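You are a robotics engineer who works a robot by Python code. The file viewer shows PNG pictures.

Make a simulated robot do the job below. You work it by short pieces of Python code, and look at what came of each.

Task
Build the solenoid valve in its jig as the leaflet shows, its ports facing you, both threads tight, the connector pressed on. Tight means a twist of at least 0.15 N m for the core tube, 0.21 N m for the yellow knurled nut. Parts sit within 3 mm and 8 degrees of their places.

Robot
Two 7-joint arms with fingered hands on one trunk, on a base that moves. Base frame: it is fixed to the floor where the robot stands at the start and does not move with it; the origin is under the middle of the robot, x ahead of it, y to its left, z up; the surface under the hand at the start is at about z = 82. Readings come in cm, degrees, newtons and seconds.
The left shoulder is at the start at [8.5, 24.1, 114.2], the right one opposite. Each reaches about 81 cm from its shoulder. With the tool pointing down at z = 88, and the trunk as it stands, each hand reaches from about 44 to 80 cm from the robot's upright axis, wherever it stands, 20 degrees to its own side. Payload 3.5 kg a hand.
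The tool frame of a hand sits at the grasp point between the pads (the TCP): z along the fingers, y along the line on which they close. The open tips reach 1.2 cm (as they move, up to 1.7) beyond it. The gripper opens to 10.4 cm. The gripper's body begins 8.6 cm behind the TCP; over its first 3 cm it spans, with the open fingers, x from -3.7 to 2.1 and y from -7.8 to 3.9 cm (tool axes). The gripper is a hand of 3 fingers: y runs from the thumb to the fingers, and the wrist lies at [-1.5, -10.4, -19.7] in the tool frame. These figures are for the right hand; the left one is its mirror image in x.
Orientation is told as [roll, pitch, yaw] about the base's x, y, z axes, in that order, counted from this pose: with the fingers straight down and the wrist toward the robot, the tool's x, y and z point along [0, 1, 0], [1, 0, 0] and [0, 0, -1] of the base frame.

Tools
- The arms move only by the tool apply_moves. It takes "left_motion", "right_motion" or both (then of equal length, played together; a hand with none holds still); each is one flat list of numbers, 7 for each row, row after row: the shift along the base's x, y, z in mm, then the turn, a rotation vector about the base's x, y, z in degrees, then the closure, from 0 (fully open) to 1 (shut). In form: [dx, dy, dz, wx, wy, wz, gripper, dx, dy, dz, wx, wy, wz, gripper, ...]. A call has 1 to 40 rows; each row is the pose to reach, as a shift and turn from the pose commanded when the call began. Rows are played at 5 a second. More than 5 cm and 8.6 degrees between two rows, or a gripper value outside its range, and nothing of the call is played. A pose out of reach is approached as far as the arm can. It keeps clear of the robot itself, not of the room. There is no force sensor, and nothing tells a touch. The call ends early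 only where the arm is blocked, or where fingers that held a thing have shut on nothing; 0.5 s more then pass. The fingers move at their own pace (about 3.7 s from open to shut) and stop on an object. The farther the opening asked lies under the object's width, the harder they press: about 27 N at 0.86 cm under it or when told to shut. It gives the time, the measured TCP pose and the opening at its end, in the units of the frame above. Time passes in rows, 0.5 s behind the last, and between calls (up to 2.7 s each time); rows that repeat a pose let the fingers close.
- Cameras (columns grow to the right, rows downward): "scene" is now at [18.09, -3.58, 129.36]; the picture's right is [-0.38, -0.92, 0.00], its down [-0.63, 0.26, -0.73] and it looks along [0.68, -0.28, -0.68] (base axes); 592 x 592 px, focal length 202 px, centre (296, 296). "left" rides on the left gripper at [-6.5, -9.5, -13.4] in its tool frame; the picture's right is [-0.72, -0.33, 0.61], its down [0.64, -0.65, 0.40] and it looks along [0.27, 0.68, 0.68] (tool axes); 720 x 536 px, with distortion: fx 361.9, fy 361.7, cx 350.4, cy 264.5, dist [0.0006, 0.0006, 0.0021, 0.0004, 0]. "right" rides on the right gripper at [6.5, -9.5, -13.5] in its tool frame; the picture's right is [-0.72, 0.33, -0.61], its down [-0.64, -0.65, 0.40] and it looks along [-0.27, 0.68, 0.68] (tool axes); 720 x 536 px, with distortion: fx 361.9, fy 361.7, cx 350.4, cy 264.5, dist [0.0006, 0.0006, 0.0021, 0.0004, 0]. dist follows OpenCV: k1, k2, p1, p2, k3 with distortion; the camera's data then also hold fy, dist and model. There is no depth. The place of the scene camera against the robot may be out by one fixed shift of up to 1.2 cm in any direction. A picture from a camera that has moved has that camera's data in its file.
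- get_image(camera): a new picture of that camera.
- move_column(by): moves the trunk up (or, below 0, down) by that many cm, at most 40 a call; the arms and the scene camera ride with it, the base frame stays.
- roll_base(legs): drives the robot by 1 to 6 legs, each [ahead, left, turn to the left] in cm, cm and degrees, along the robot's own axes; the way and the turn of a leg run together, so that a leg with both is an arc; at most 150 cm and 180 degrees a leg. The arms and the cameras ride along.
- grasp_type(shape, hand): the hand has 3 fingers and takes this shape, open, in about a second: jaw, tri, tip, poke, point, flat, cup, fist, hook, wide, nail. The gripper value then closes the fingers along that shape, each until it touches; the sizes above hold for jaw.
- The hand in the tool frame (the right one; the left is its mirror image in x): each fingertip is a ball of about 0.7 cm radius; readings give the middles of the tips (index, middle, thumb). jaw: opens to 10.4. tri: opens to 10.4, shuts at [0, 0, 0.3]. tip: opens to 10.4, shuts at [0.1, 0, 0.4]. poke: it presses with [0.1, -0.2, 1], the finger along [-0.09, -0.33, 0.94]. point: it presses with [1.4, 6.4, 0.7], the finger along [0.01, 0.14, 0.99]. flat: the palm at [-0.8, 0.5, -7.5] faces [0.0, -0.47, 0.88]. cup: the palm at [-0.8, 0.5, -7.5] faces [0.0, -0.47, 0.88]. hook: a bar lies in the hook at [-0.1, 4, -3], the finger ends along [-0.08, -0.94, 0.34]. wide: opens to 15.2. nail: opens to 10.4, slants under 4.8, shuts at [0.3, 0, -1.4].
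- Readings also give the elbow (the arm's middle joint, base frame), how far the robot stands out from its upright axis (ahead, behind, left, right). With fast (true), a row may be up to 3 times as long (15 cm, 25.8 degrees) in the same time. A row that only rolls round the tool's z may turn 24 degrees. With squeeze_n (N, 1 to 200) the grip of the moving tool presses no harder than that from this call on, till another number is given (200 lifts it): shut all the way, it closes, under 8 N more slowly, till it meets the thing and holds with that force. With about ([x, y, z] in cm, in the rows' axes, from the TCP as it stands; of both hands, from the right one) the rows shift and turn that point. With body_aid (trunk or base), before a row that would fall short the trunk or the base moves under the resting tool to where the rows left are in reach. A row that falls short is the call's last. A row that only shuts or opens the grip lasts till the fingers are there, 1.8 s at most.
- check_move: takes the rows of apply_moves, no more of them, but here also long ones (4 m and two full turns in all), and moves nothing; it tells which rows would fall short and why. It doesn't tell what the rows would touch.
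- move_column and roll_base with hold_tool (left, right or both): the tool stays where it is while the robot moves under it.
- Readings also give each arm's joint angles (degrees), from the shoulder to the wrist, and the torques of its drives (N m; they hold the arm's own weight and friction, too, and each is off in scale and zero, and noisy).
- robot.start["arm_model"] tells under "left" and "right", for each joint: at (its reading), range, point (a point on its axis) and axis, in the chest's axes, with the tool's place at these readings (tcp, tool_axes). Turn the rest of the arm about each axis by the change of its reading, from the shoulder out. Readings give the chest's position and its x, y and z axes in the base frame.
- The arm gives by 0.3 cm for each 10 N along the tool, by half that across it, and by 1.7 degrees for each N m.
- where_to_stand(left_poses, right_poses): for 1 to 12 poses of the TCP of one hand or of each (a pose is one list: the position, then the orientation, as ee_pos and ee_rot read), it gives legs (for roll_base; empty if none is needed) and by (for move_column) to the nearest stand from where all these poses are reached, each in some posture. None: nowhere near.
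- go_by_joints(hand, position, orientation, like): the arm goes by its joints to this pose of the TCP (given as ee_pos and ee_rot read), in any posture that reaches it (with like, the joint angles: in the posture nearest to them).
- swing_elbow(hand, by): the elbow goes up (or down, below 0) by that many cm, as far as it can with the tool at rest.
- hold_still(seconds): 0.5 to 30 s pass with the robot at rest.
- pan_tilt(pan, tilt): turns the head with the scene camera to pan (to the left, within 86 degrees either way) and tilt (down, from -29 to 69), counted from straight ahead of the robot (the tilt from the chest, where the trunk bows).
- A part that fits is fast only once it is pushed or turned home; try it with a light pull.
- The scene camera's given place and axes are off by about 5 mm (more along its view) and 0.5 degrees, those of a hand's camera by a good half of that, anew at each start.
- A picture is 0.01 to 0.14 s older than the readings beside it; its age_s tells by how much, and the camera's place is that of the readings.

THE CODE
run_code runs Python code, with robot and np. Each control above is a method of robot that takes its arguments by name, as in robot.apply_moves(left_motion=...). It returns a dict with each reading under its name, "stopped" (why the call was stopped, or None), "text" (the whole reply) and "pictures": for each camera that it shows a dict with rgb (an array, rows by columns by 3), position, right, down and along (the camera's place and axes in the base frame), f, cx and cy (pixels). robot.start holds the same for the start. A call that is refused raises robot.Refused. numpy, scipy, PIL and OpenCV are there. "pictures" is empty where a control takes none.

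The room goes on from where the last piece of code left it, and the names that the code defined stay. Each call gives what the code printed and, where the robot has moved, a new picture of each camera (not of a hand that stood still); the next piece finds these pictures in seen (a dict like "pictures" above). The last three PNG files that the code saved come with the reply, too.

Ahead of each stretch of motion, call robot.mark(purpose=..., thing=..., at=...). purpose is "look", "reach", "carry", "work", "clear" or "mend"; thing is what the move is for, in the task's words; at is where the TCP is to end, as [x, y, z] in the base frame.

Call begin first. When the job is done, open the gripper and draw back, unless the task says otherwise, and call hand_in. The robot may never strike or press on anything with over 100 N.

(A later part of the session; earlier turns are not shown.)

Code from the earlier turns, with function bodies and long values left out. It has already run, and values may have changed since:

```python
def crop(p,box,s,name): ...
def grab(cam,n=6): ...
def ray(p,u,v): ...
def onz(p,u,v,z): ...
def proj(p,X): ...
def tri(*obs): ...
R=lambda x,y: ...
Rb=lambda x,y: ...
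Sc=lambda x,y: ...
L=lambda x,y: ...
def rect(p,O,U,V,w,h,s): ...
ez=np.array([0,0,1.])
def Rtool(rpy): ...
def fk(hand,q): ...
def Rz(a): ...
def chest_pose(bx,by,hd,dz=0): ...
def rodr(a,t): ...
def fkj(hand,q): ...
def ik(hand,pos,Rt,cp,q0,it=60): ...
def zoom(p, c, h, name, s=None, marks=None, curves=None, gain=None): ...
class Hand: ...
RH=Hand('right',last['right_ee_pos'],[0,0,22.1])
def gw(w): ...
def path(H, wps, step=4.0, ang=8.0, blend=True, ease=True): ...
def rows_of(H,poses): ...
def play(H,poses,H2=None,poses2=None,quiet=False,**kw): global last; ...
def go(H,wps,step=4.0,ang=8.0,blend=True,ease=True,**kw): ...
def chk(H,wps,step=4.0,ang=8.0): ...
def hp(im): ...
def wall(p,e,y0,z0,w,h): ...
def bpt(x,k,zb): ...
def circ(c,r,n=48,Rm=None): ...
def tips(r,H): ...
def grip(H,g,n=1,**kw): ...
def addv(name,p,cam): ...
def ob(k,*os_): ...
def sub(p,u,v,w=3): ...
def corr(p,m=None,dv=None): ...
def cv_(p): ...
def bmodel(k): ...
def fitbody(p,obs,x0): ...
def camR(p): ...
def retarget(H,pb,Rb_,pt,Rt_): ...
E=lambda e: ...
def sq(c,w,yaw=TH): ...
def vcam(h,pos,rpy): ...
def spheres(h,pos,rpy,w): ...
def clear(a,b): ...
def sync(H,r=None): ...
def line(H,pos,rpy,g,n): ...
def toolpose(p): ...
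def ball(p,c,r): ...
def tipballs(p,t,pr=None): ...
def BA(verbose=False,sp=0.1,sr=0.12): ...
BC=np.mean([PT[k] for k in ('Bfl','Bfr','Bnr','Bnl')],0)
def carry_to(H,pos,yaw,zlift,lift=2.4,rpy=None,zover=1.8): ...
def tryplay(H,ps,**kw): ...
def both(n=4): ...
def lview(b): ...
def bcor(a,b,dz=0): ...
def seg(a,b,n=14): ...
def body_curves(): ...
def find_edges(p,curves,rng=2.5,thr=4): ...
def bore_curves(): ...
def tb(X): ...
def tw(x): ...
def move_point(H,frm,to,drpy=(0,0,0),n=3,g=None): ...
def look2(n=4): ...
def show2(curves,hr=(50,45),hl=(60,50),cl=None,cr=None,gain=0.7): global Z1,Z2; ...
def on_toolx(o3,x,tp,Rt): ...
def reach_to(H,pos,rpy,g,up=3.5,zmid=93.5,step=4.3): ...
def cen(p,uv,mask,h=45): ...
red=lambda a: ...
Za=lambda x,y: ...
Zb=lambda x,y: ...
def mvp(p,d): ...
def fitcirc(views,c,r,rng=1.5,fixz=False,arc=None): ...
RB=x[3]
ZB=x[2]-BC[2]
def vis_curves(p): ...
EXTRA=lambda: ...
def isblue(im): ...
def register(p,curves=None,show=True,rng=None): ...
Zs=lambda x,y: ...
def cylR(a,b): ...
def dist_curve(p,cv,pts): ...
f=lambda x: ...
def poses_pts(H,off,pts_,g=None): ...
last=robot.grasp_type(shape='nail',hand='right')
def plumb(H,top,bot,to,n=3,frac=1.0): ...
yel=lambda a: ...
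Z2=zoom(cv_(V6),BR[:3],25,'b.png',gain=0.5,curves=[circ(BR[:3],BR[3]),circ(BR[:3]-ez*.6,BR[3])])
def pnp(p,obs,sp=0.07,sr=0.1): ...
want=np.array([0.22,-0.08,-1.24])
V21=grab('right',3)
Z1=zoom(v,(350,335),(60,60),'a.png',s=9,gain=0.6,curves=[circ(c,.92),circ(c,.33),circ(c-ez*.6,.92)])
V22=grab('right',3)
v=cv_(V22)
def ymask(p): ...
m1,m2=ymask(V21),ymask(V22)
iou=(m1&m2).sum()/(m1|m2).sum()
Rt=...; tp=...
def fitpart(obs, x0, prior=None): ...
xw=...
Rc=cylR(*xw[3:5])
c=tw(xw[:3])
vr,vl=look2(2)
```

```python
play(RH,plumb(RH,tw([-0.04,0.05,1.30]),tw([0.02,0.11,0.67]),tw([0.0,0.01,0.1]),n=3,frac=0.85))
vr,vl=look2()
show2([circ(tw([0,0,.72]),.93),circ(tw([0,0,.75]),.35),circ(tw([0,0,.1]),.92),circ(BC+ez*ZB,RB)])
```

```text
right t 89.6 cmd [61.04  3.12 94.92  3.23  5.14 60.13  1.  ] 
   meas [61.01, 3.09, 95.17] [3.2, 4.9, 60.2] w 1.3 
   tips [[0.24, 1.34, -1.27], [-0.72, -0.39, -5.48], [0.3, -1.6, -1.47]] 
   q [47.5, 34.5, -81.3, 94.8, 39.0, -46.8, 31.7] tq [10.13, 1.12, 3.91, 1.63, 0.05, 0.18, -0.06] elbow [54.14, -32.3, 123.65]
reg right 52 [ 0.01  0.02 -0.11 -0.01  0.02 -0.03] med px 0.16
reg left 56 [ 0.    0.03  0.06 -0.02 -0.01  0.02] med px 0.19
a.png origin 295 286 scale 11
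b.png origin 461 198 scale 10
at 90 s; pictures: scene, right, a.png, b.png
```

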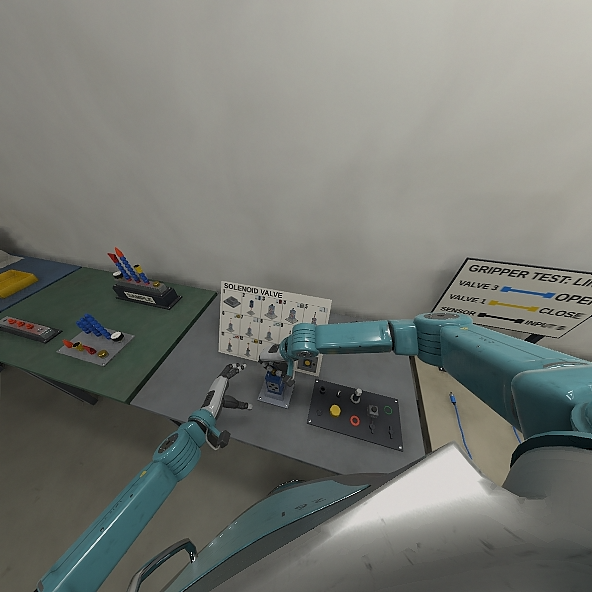

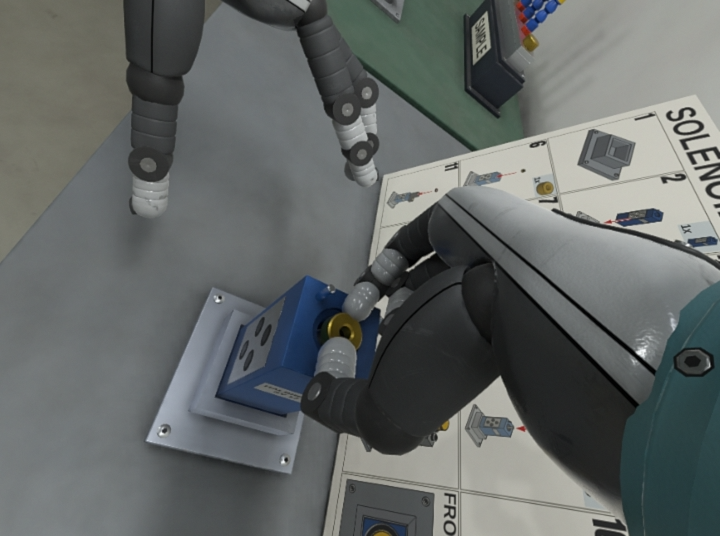

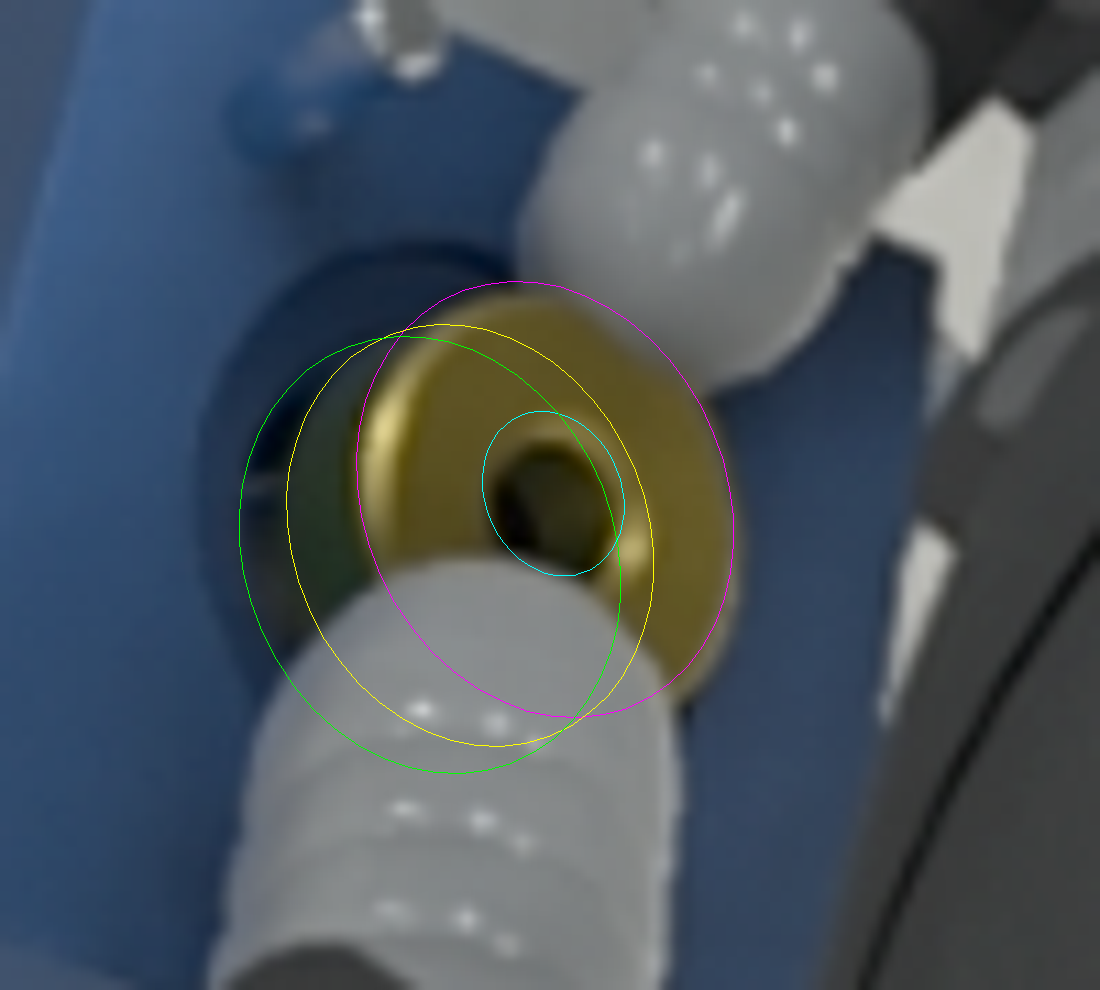

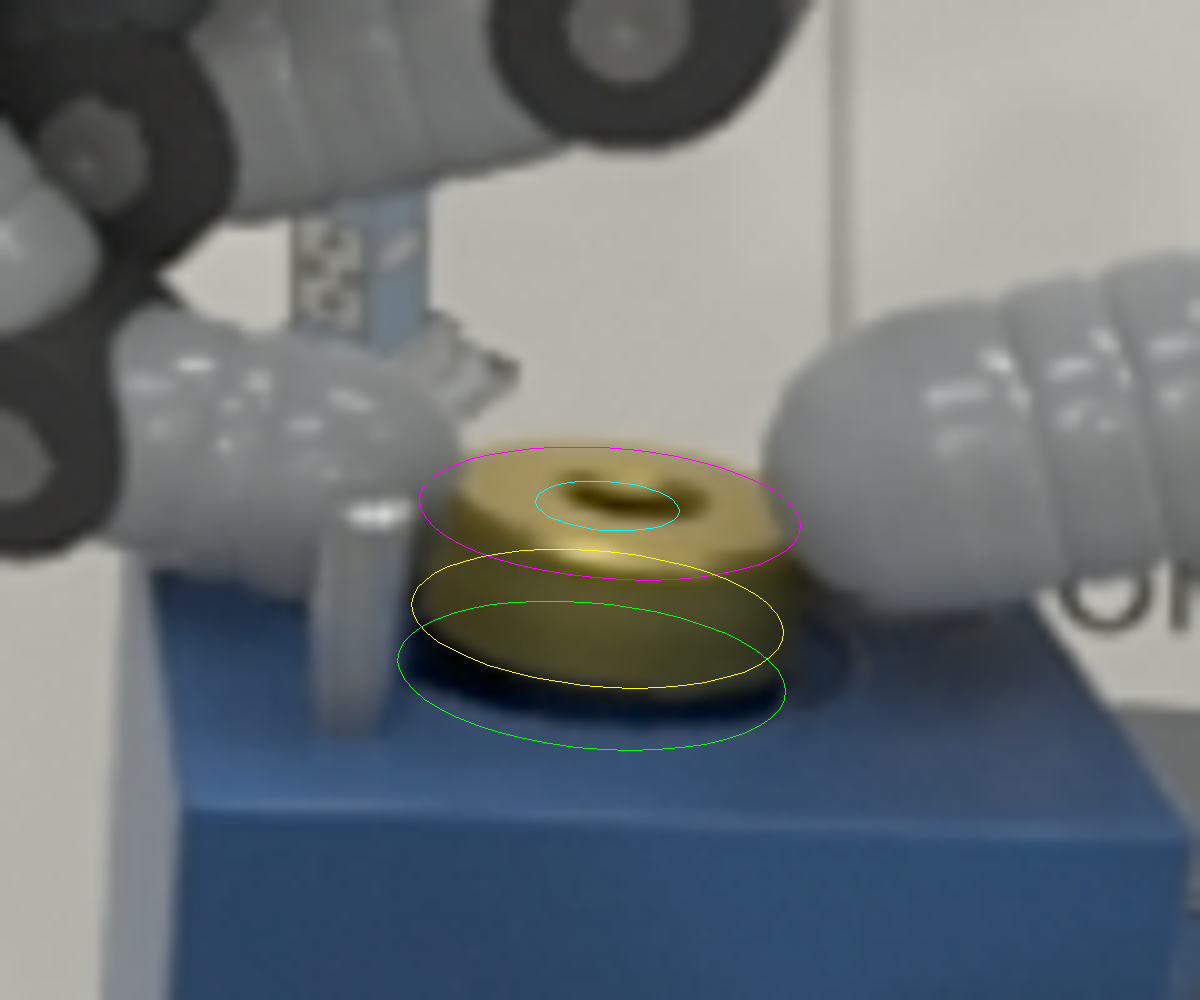

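```python
c,e=tri(Z1(551,518),Z2(630,507)); o=tb(c); print(o,e)
play(RH,move_point(RH,tw([o[0]*.8,o[1]*0.85,0]),tw([0,0,0.03]),n=1))
vr,vl=look2()
show2([circ(tw([0,0,.72]),.93),circ(tw([0,0,.75]),.35),circ(tw([0,0,.1]),.92),circ(BC+ez*ZB,RB)])
```

```text
[ 0.01 -0.12  0.74] [0.0, 0.0]
right t 90.1 cmd [61.06  3.22 94.95  3.23  5.14 60.13  1.  ] 
   meas [61.03, 3.09, 95.06] [3.2, 5.0, 60.2] w 1.29 
   tips [[0.24, 1.34, -1.27], [-0.72, -0.39, -5.48], [0.3, -1.6, -1.47]] 
   q [47.4, 34.3, -81.2, 94.9, 38.8, -47.1, 31.9] tq [10.02, 0.92, 4.68, 1.89, -0.18, 0.43, 0.05] elbow [53.99, -32.02, 123.8]
reg right 41 [ 0.05 -0.13  0.01 -0.04 -0.01 -0.03] med px 0.11
reg left 53 [ 0.    0.01  0.06 -0.04  0.    0.02] med px 0.13
a.png origin 298 287 scale 11
b.png origin 460 198 scale 10
at 90 s; pictures: scene, a.png, b.png
```

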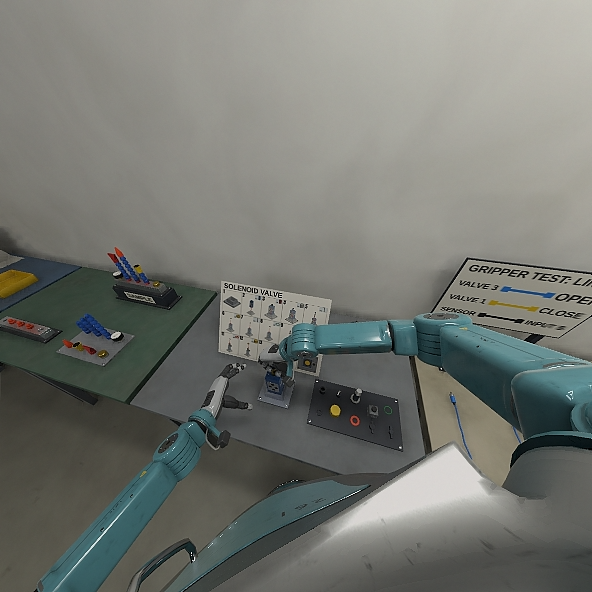

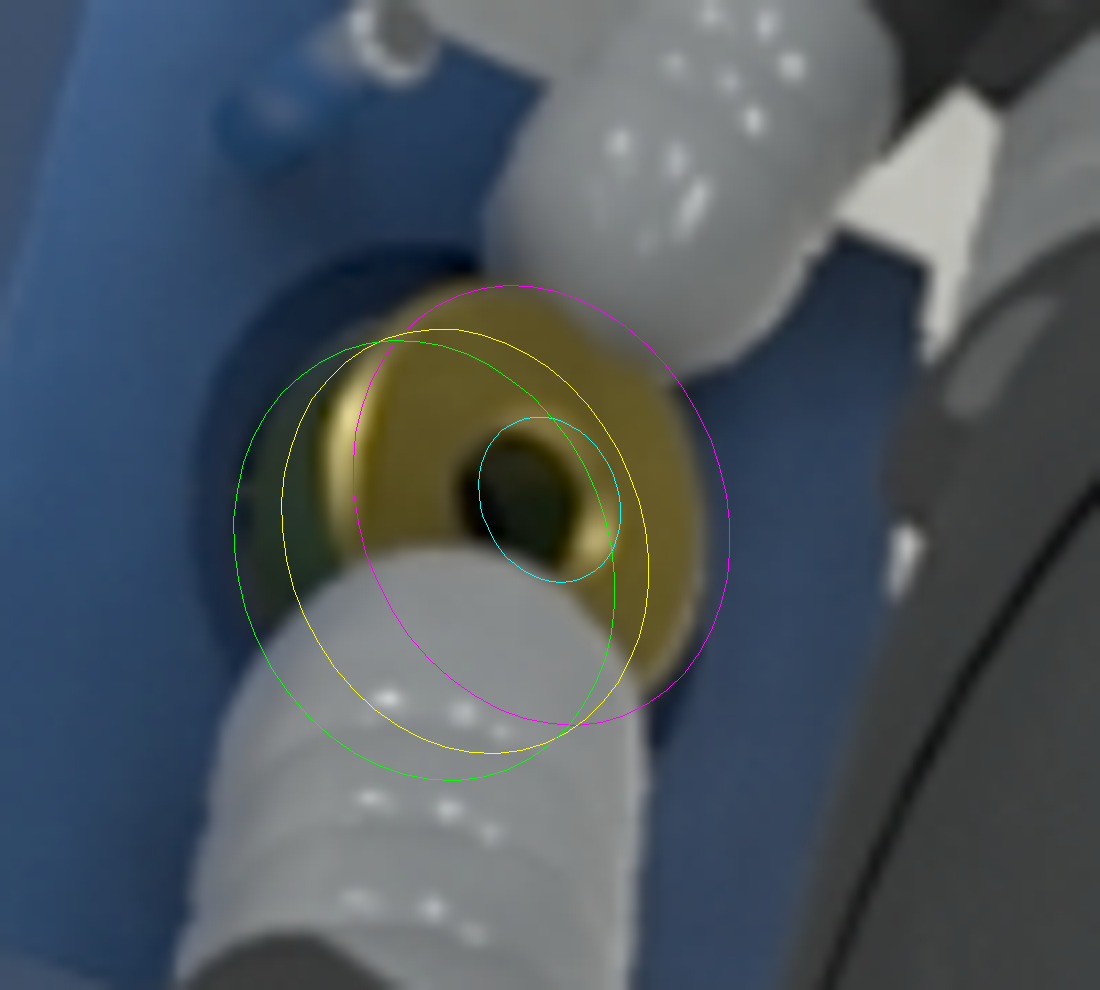

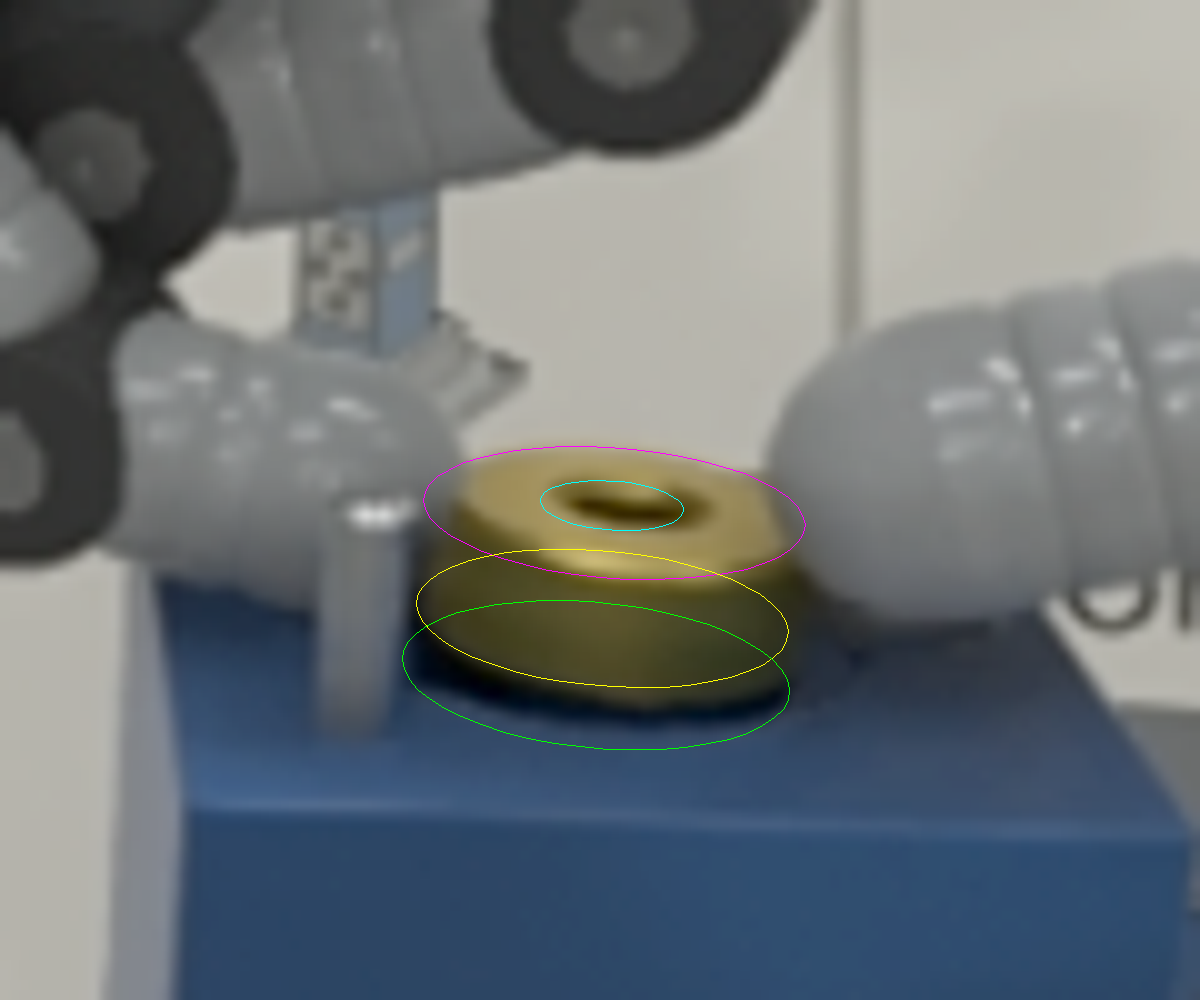

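```python
c,e=tri(Z1(517,508),Z2(632,514)); o=tb(c); print(o,e)
play(RH,move_point(RH,tw([o[0]*.7,o[1]*0.6,0]),tw([0,0,0.07]),n=2))
vr,vl=look2()
show2([circ(tw([0,0,.78]),.93),circ(tw([0,0,.81]),.35),circ(tw([0,0,.16]),.92),circ(BC+ez*ZB,RB)])
```

```text
[-0.14 -0.08  0.75] [0.01, 0.01]
right t 90.7 cmd [61.17  3.24 95.02  3.23  5.14 60.13  1.  ] 
   meas [61.25, 3.16, 95.08] [3.2, 5.0, 60.2] w 1.29 
   tips [[0.24, 1.34, -1.27], [-0.72, -0.39, -5.48], [0.3, -1.6, -1.47]] 
   q [47.6, 34.1, -81.2, 94.3, 39.2, -46.9, 31.5] tq [11.17, 0.65, 4.75, 1.58, -0.11, 0.59, -0.02] elbow [53.96, -32.28, 123.67]
reg right 51 [-0.08 -0.03 -0.13 -0.04  0.05  0.  ] med px 0.18
reg left 53 [ 0.    0.02  0.06 -0.03 -0.01  0.01] med px 0.15
a.png origin 294 288 scale 11
b.png origin 461 198 scale 10
at 91 s; pictures: scene, a.png, b.png
```

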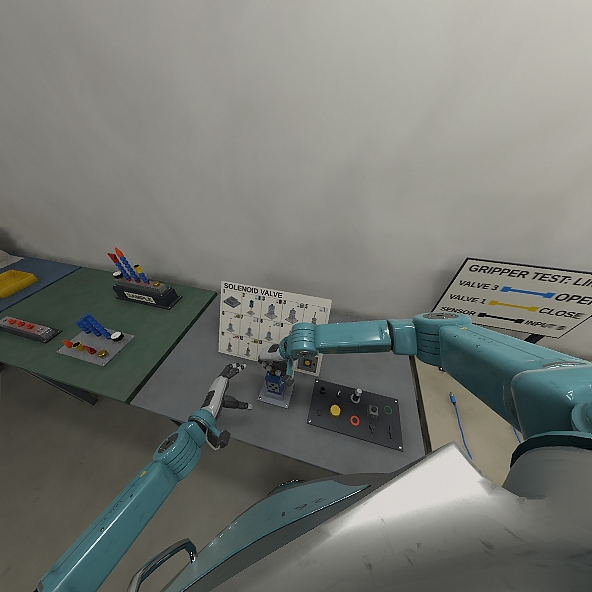

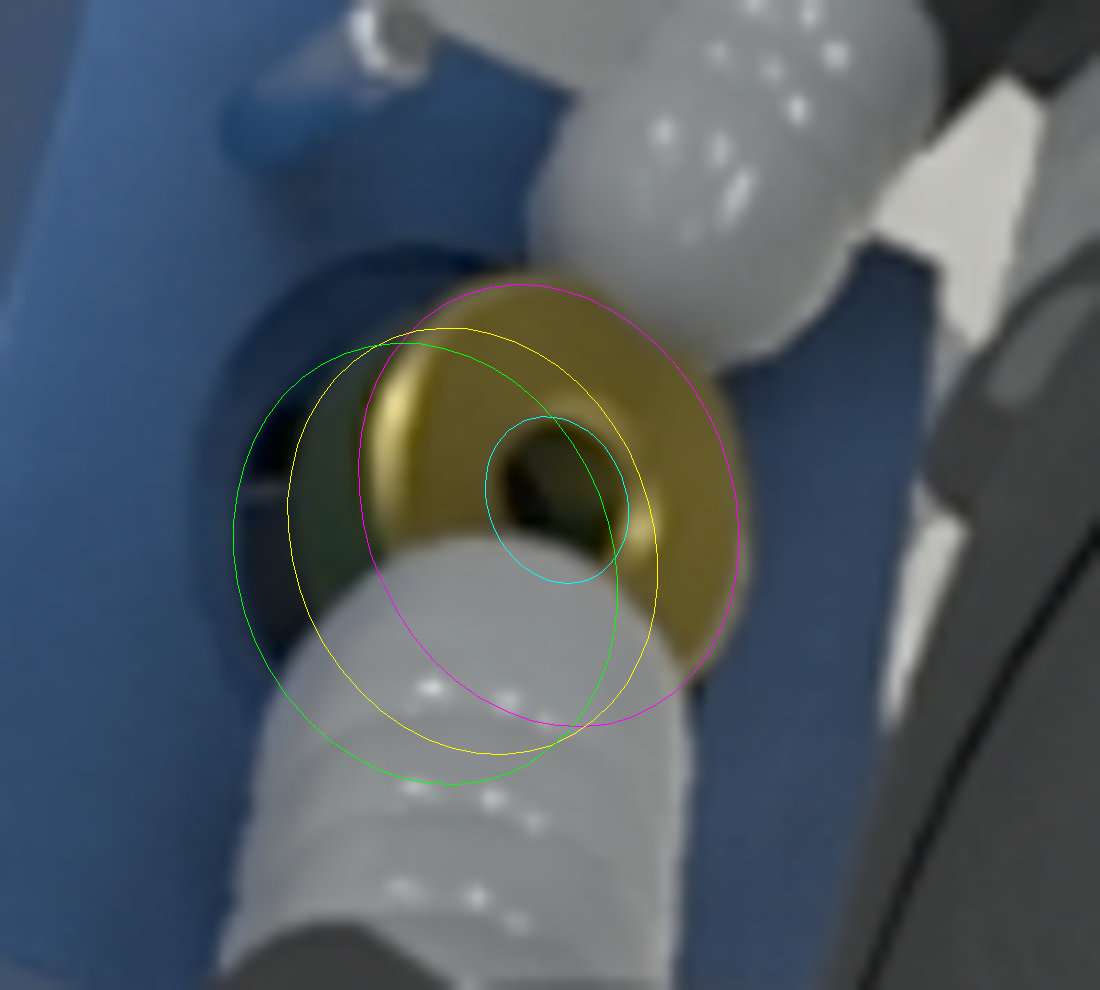

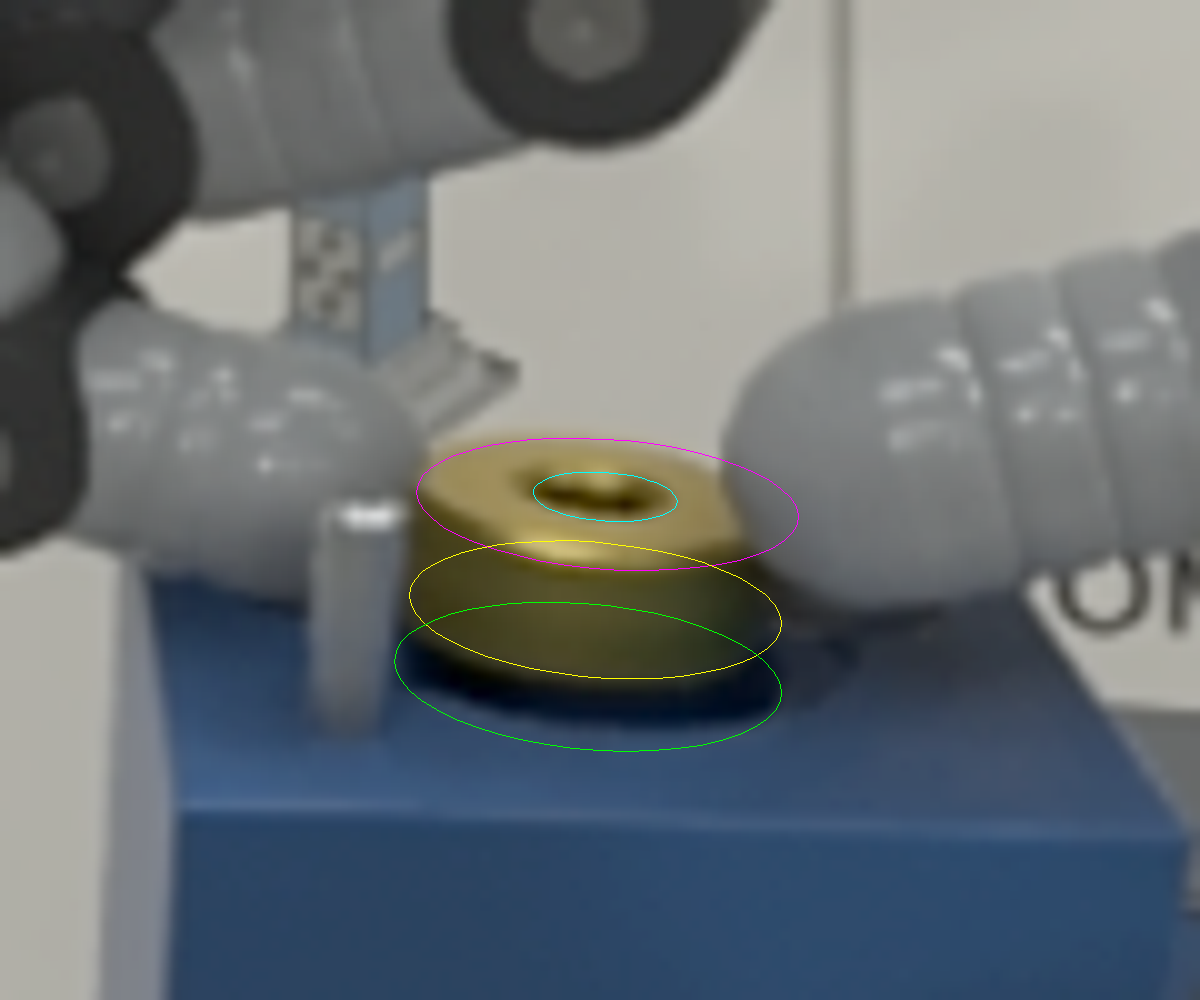

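```python
robot.mark(purpose='clear',thing='brass washer',at=[float(x) for x in RH.p])
grip(RH,0.77)
vr,vl=look2()
show2([circ(BC-ez*.8,.92)],gain=0.55)
```

```text
right t 91.7 cmd [61.17  3.24 95.02  3.23  5.14 60.13  0.77] 
   meas [61.25, 3.17, 95.09] [3.2, 4.9, 60.2] w 2.19 
   tips [[0.33, 1.76, -1.33], [-0.72, -0.39, -5.48], [0.25, -2.05, -1.52]] 
   q [47.6, 34.1, -81.2, 94.3, 39.2, -46.9, 31.5] tq [10.84, 1.01, 4.61, 1.74, -0.18, 0.52, 0.01] elbow [53.96, -32.28, 123.67]
reg right 44 [-0.1  -0.08 -0.05 -0.04  0.06  0.03] med px 0.11
reg left 50 [-0.    0.02  0.06 -0.03 -0.01  0.02] med px 0.1
a.png origin 277 296 scale 11
b.png origin 458 224 scale 10
at 92 s; pictures: scene, right, a.png, b.png
```

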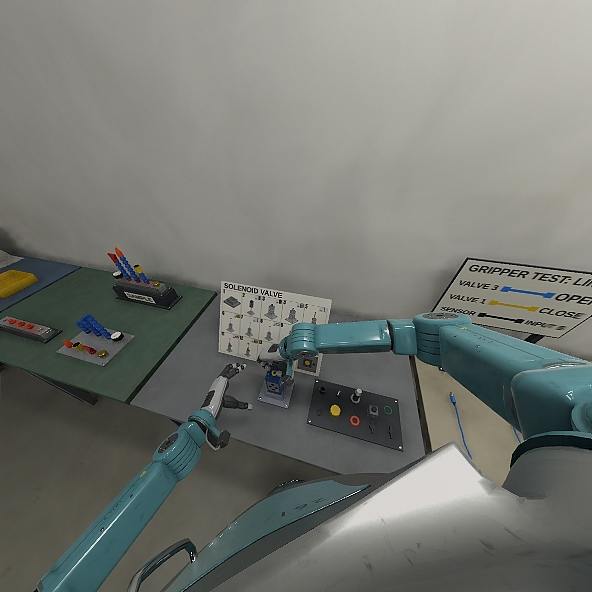

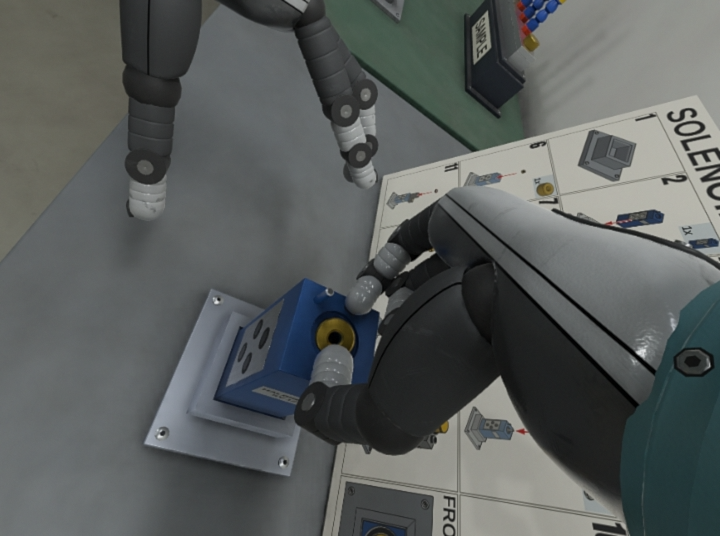

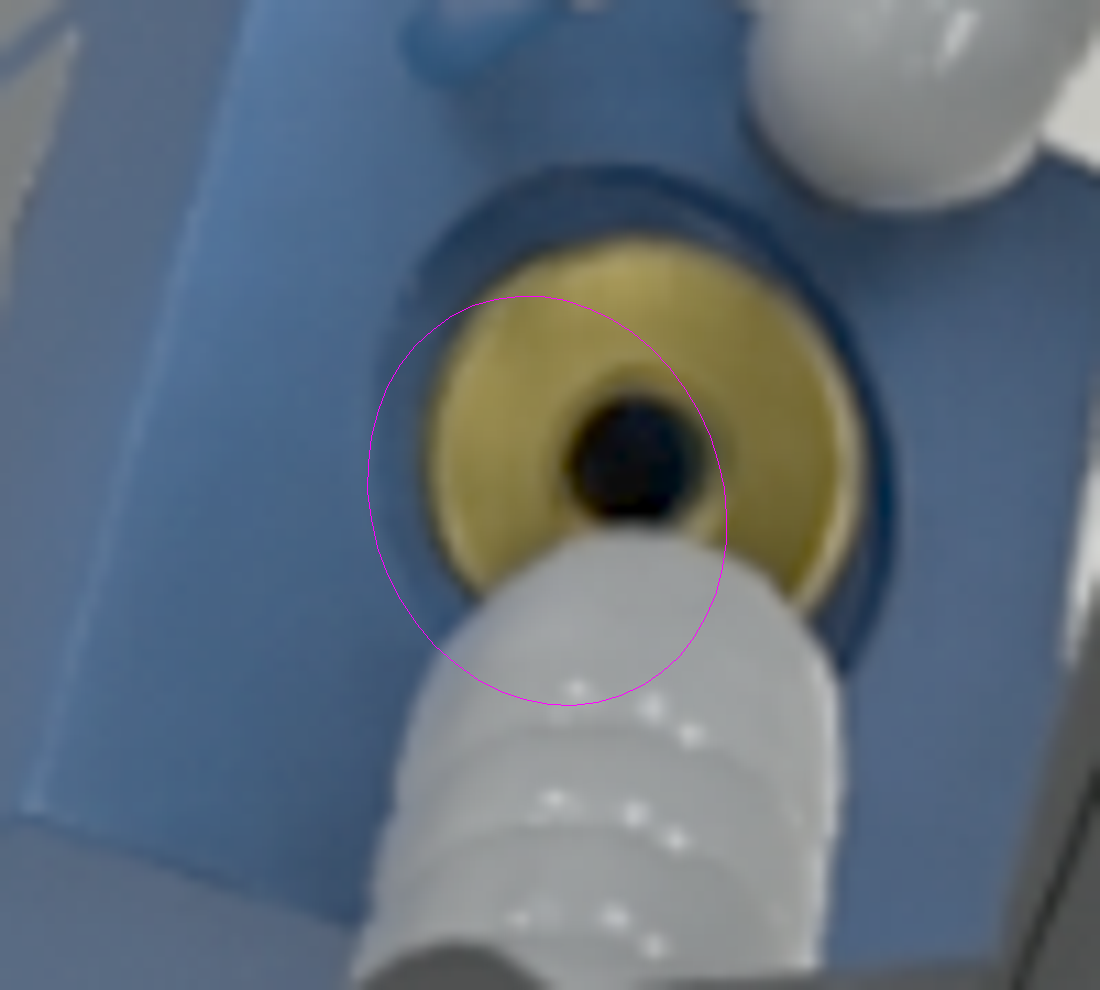

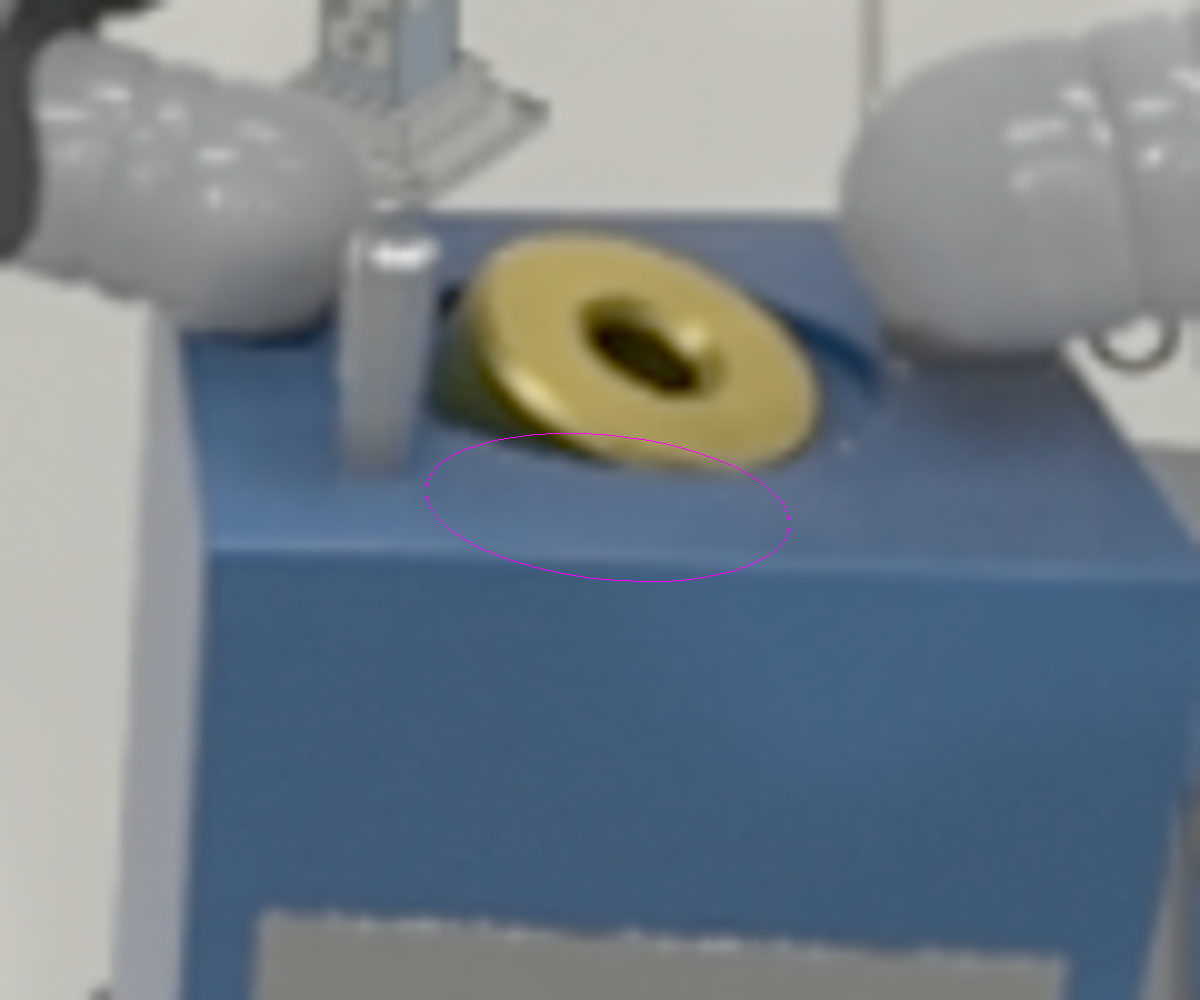

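```python
xw=fitpart([(vr,Z1,.93,0,[(424,460),(450,350),(530,265),(630,233),(740,252),(820,330),(864,450),(850,550),(810,612),(455,575)]),
 (vl,Z2,.93,0,[(470,300),(500,248),(580,232),(680,256),(770,315),(820,395),(795,452),(730,472),(590,450),(495,380)])],[-0.05,-0.05,0,-15,-17])
Rc=cylR(*xw[3:5]); ring=circ(tw(xw[:3]),.88,100,Rc); hi=ring[ring[:,2].argmax()]; print('high',tb(hi),'low',tb(ring[ring[:,2].argmin()]))
ib,e=tri(Z1(895,65),Z2(235,205)); print('index ball',tb(ib),e)
tp,Rt=toolpose(vr); print([tb(tp+Rt@np.array(t)) for t in last['right_fingertips']])
```

```text
part [ -0.07  -0.07   0.18 -19.27 -14.8 ] rms 0.42
high [0.57 0.4  0.54] low [-0.7  -0.57 -0.18]
index ball [0.53 1.95 0.71] [0.05, 0.05]
[array([0.45, 1.9 , 0.82]), array([ 1.22, -0.16,  5.07]), array([-0.44, -1.78,  1.33])]
at 92 s; pictures: none, as the robot has not moved
```

```python
robot.mark(purpose='mend',thing='brass washer',at=[float(x) for x in RH.p+tw([0.65,0.55,0.72])-ib])
off=RH.p-ib
play(RH,poses_pts(RH,off,[(0.6,1.75,1.4),(0.8,0.95,1.6),(0.82,0.68,1.4),(0.82,0.68,1.2),(0.78,0.65,1.05),(0.73,0.61,0.92),(0.68,0.57,0.82),(0.65,0.55,0.73)]))
vr,vl=look2()
show2([circ(BC-ez*.8,.92)],gain=0.55,cl=BC+ez*.3,cr=BC)
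```

```text
right t 93.6 cmd [60.93  1.86 95.04  3.23  5.14 60.13  0.77] 
   meas [61.07, 2.06, 95.39] [3.3, 4.6, 60.3] w 2.46 
   tips [[0.2, 1.88, -1.32], [-0.81, -0.37, -4.78], [0.25, -2.05, -1.52]] 
   q [47.1, 36.6, -80.8, 96.6, 39.1, -46.5, 31.4] tq [7.6, 1.19, 2.65, 1.19, 0.17, 0.06, -0.06] elbow [53.6, -33.12, 123.81]
reg right 55 [-0.06  0.09 -0.02  0.02  0.02  0.05] med px 0.11
reg left 53 [ 0.01  0.01  0.04 -0.02  0.    0.02] med px 0.11
a.png origin 282 269 scale 11
b.png origin 460 206 scale 10
at 94 s; pictures: scene, right, a.png, b.png
```

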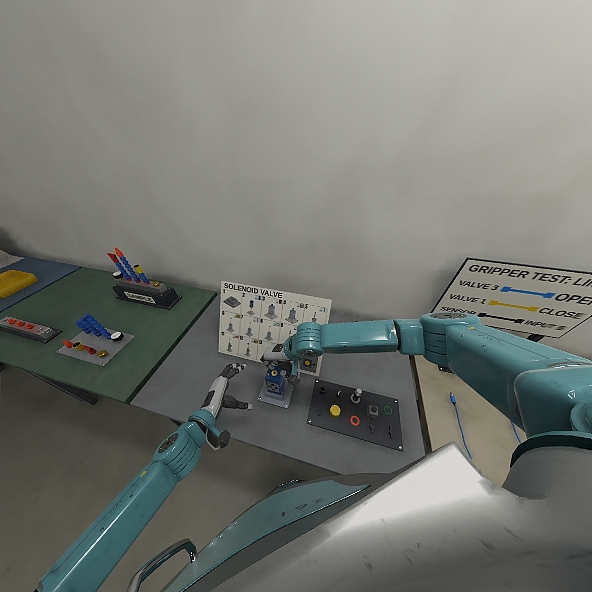

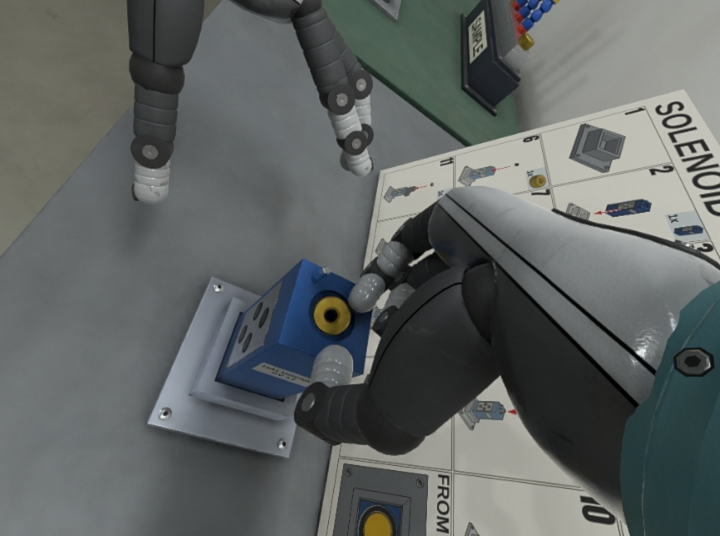

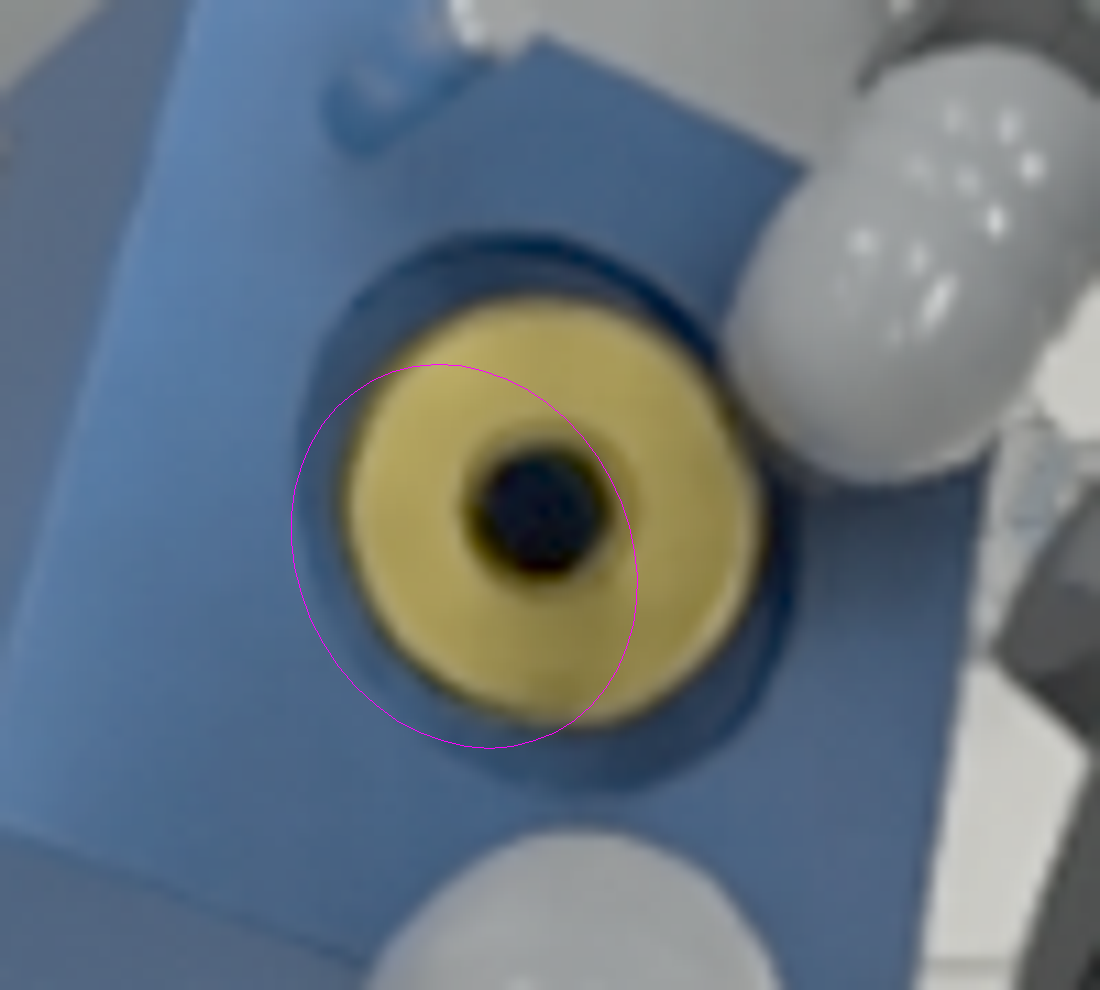

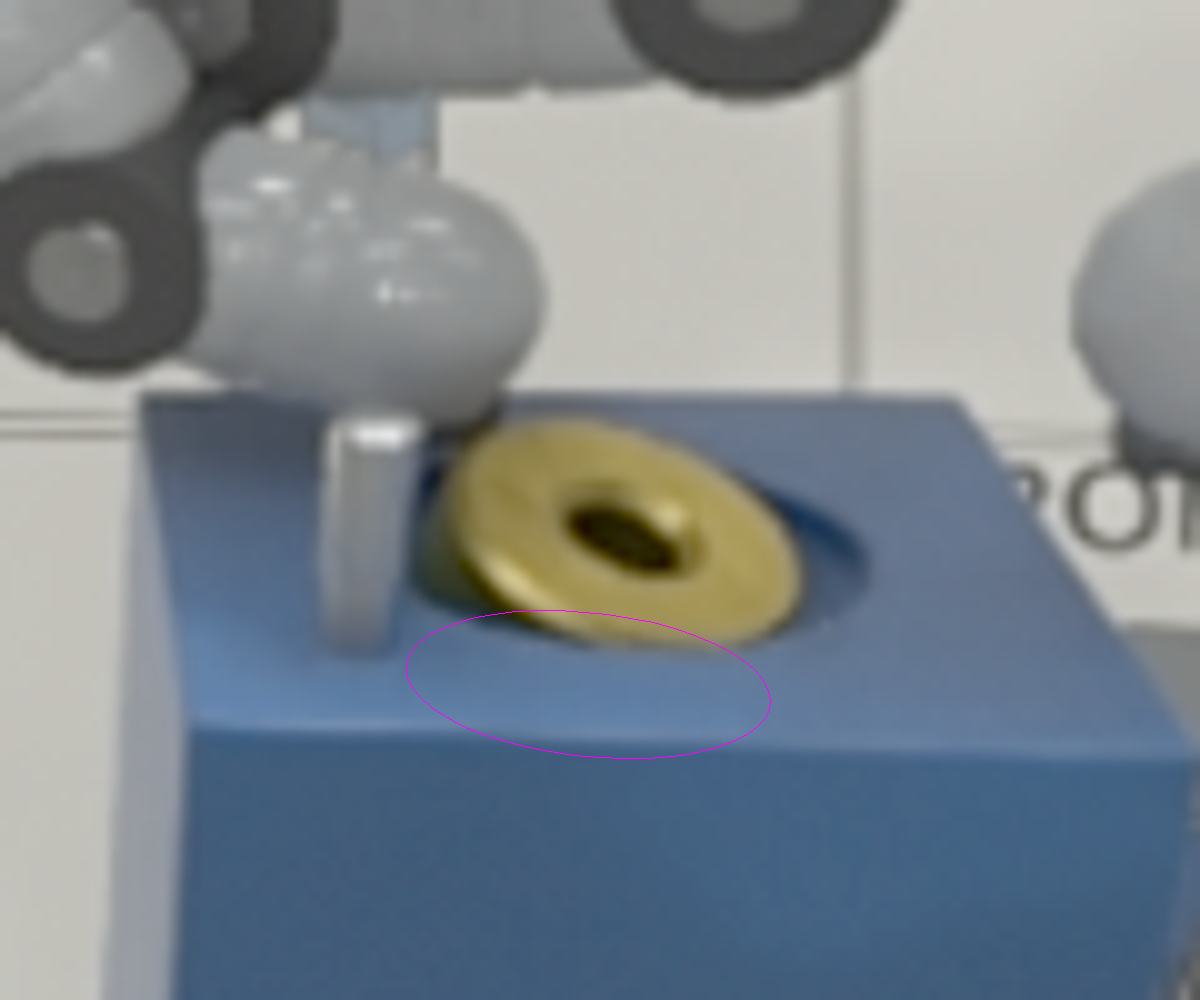

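```python
print(tb(tri(Z1(875,335),Z2(418,300))[0]))
play(RH,poses_pts(RH,off,[(0.82,0.7,0.82),(0.95,0.8,0.84),(1.07,0.89,0.82),(1.17,0.97,0.8)]))
vr,vl=look2()
show2([circ(BC+ez*ZB,RB)],gain=0.55,cl=BC+ez*.3,cr=BC)
```

```text
[0.89 0.88 1.09]
right t 94.7 cmd [61.54  2.13 95.11  3.23  5.14 60.13  0.77] 
   meas [61.65, 2.08, 95.35] [3.3, 5.0, 60.2] w 2.4 
   tips [[0.2, 1.88, -1.32], [-0.81, -0.37, -4.78], [0.25, -2.05, -1.52]] 
   q [47.5, 36.0, -80.9, 95.3, 40.3, -46.3, 30.3] tq [11.22, 0.56, 4.97, 1.68, -0.06, 0.55, -0.02] elbow [53.91, -32.74, 124.04]
reg right 57 [ 0.03  0.02  0.02  0.   -0.02  0.03] med px 0.1
reg left 54 [ 0.01  0.01  0.05 -0.02 -0.    0.02] med px 0.12
a.png origin 276 269 scale 11
b.png origin 460 206 scale 10
at 95 s; pictures: scene, right, a.png, b.png
```

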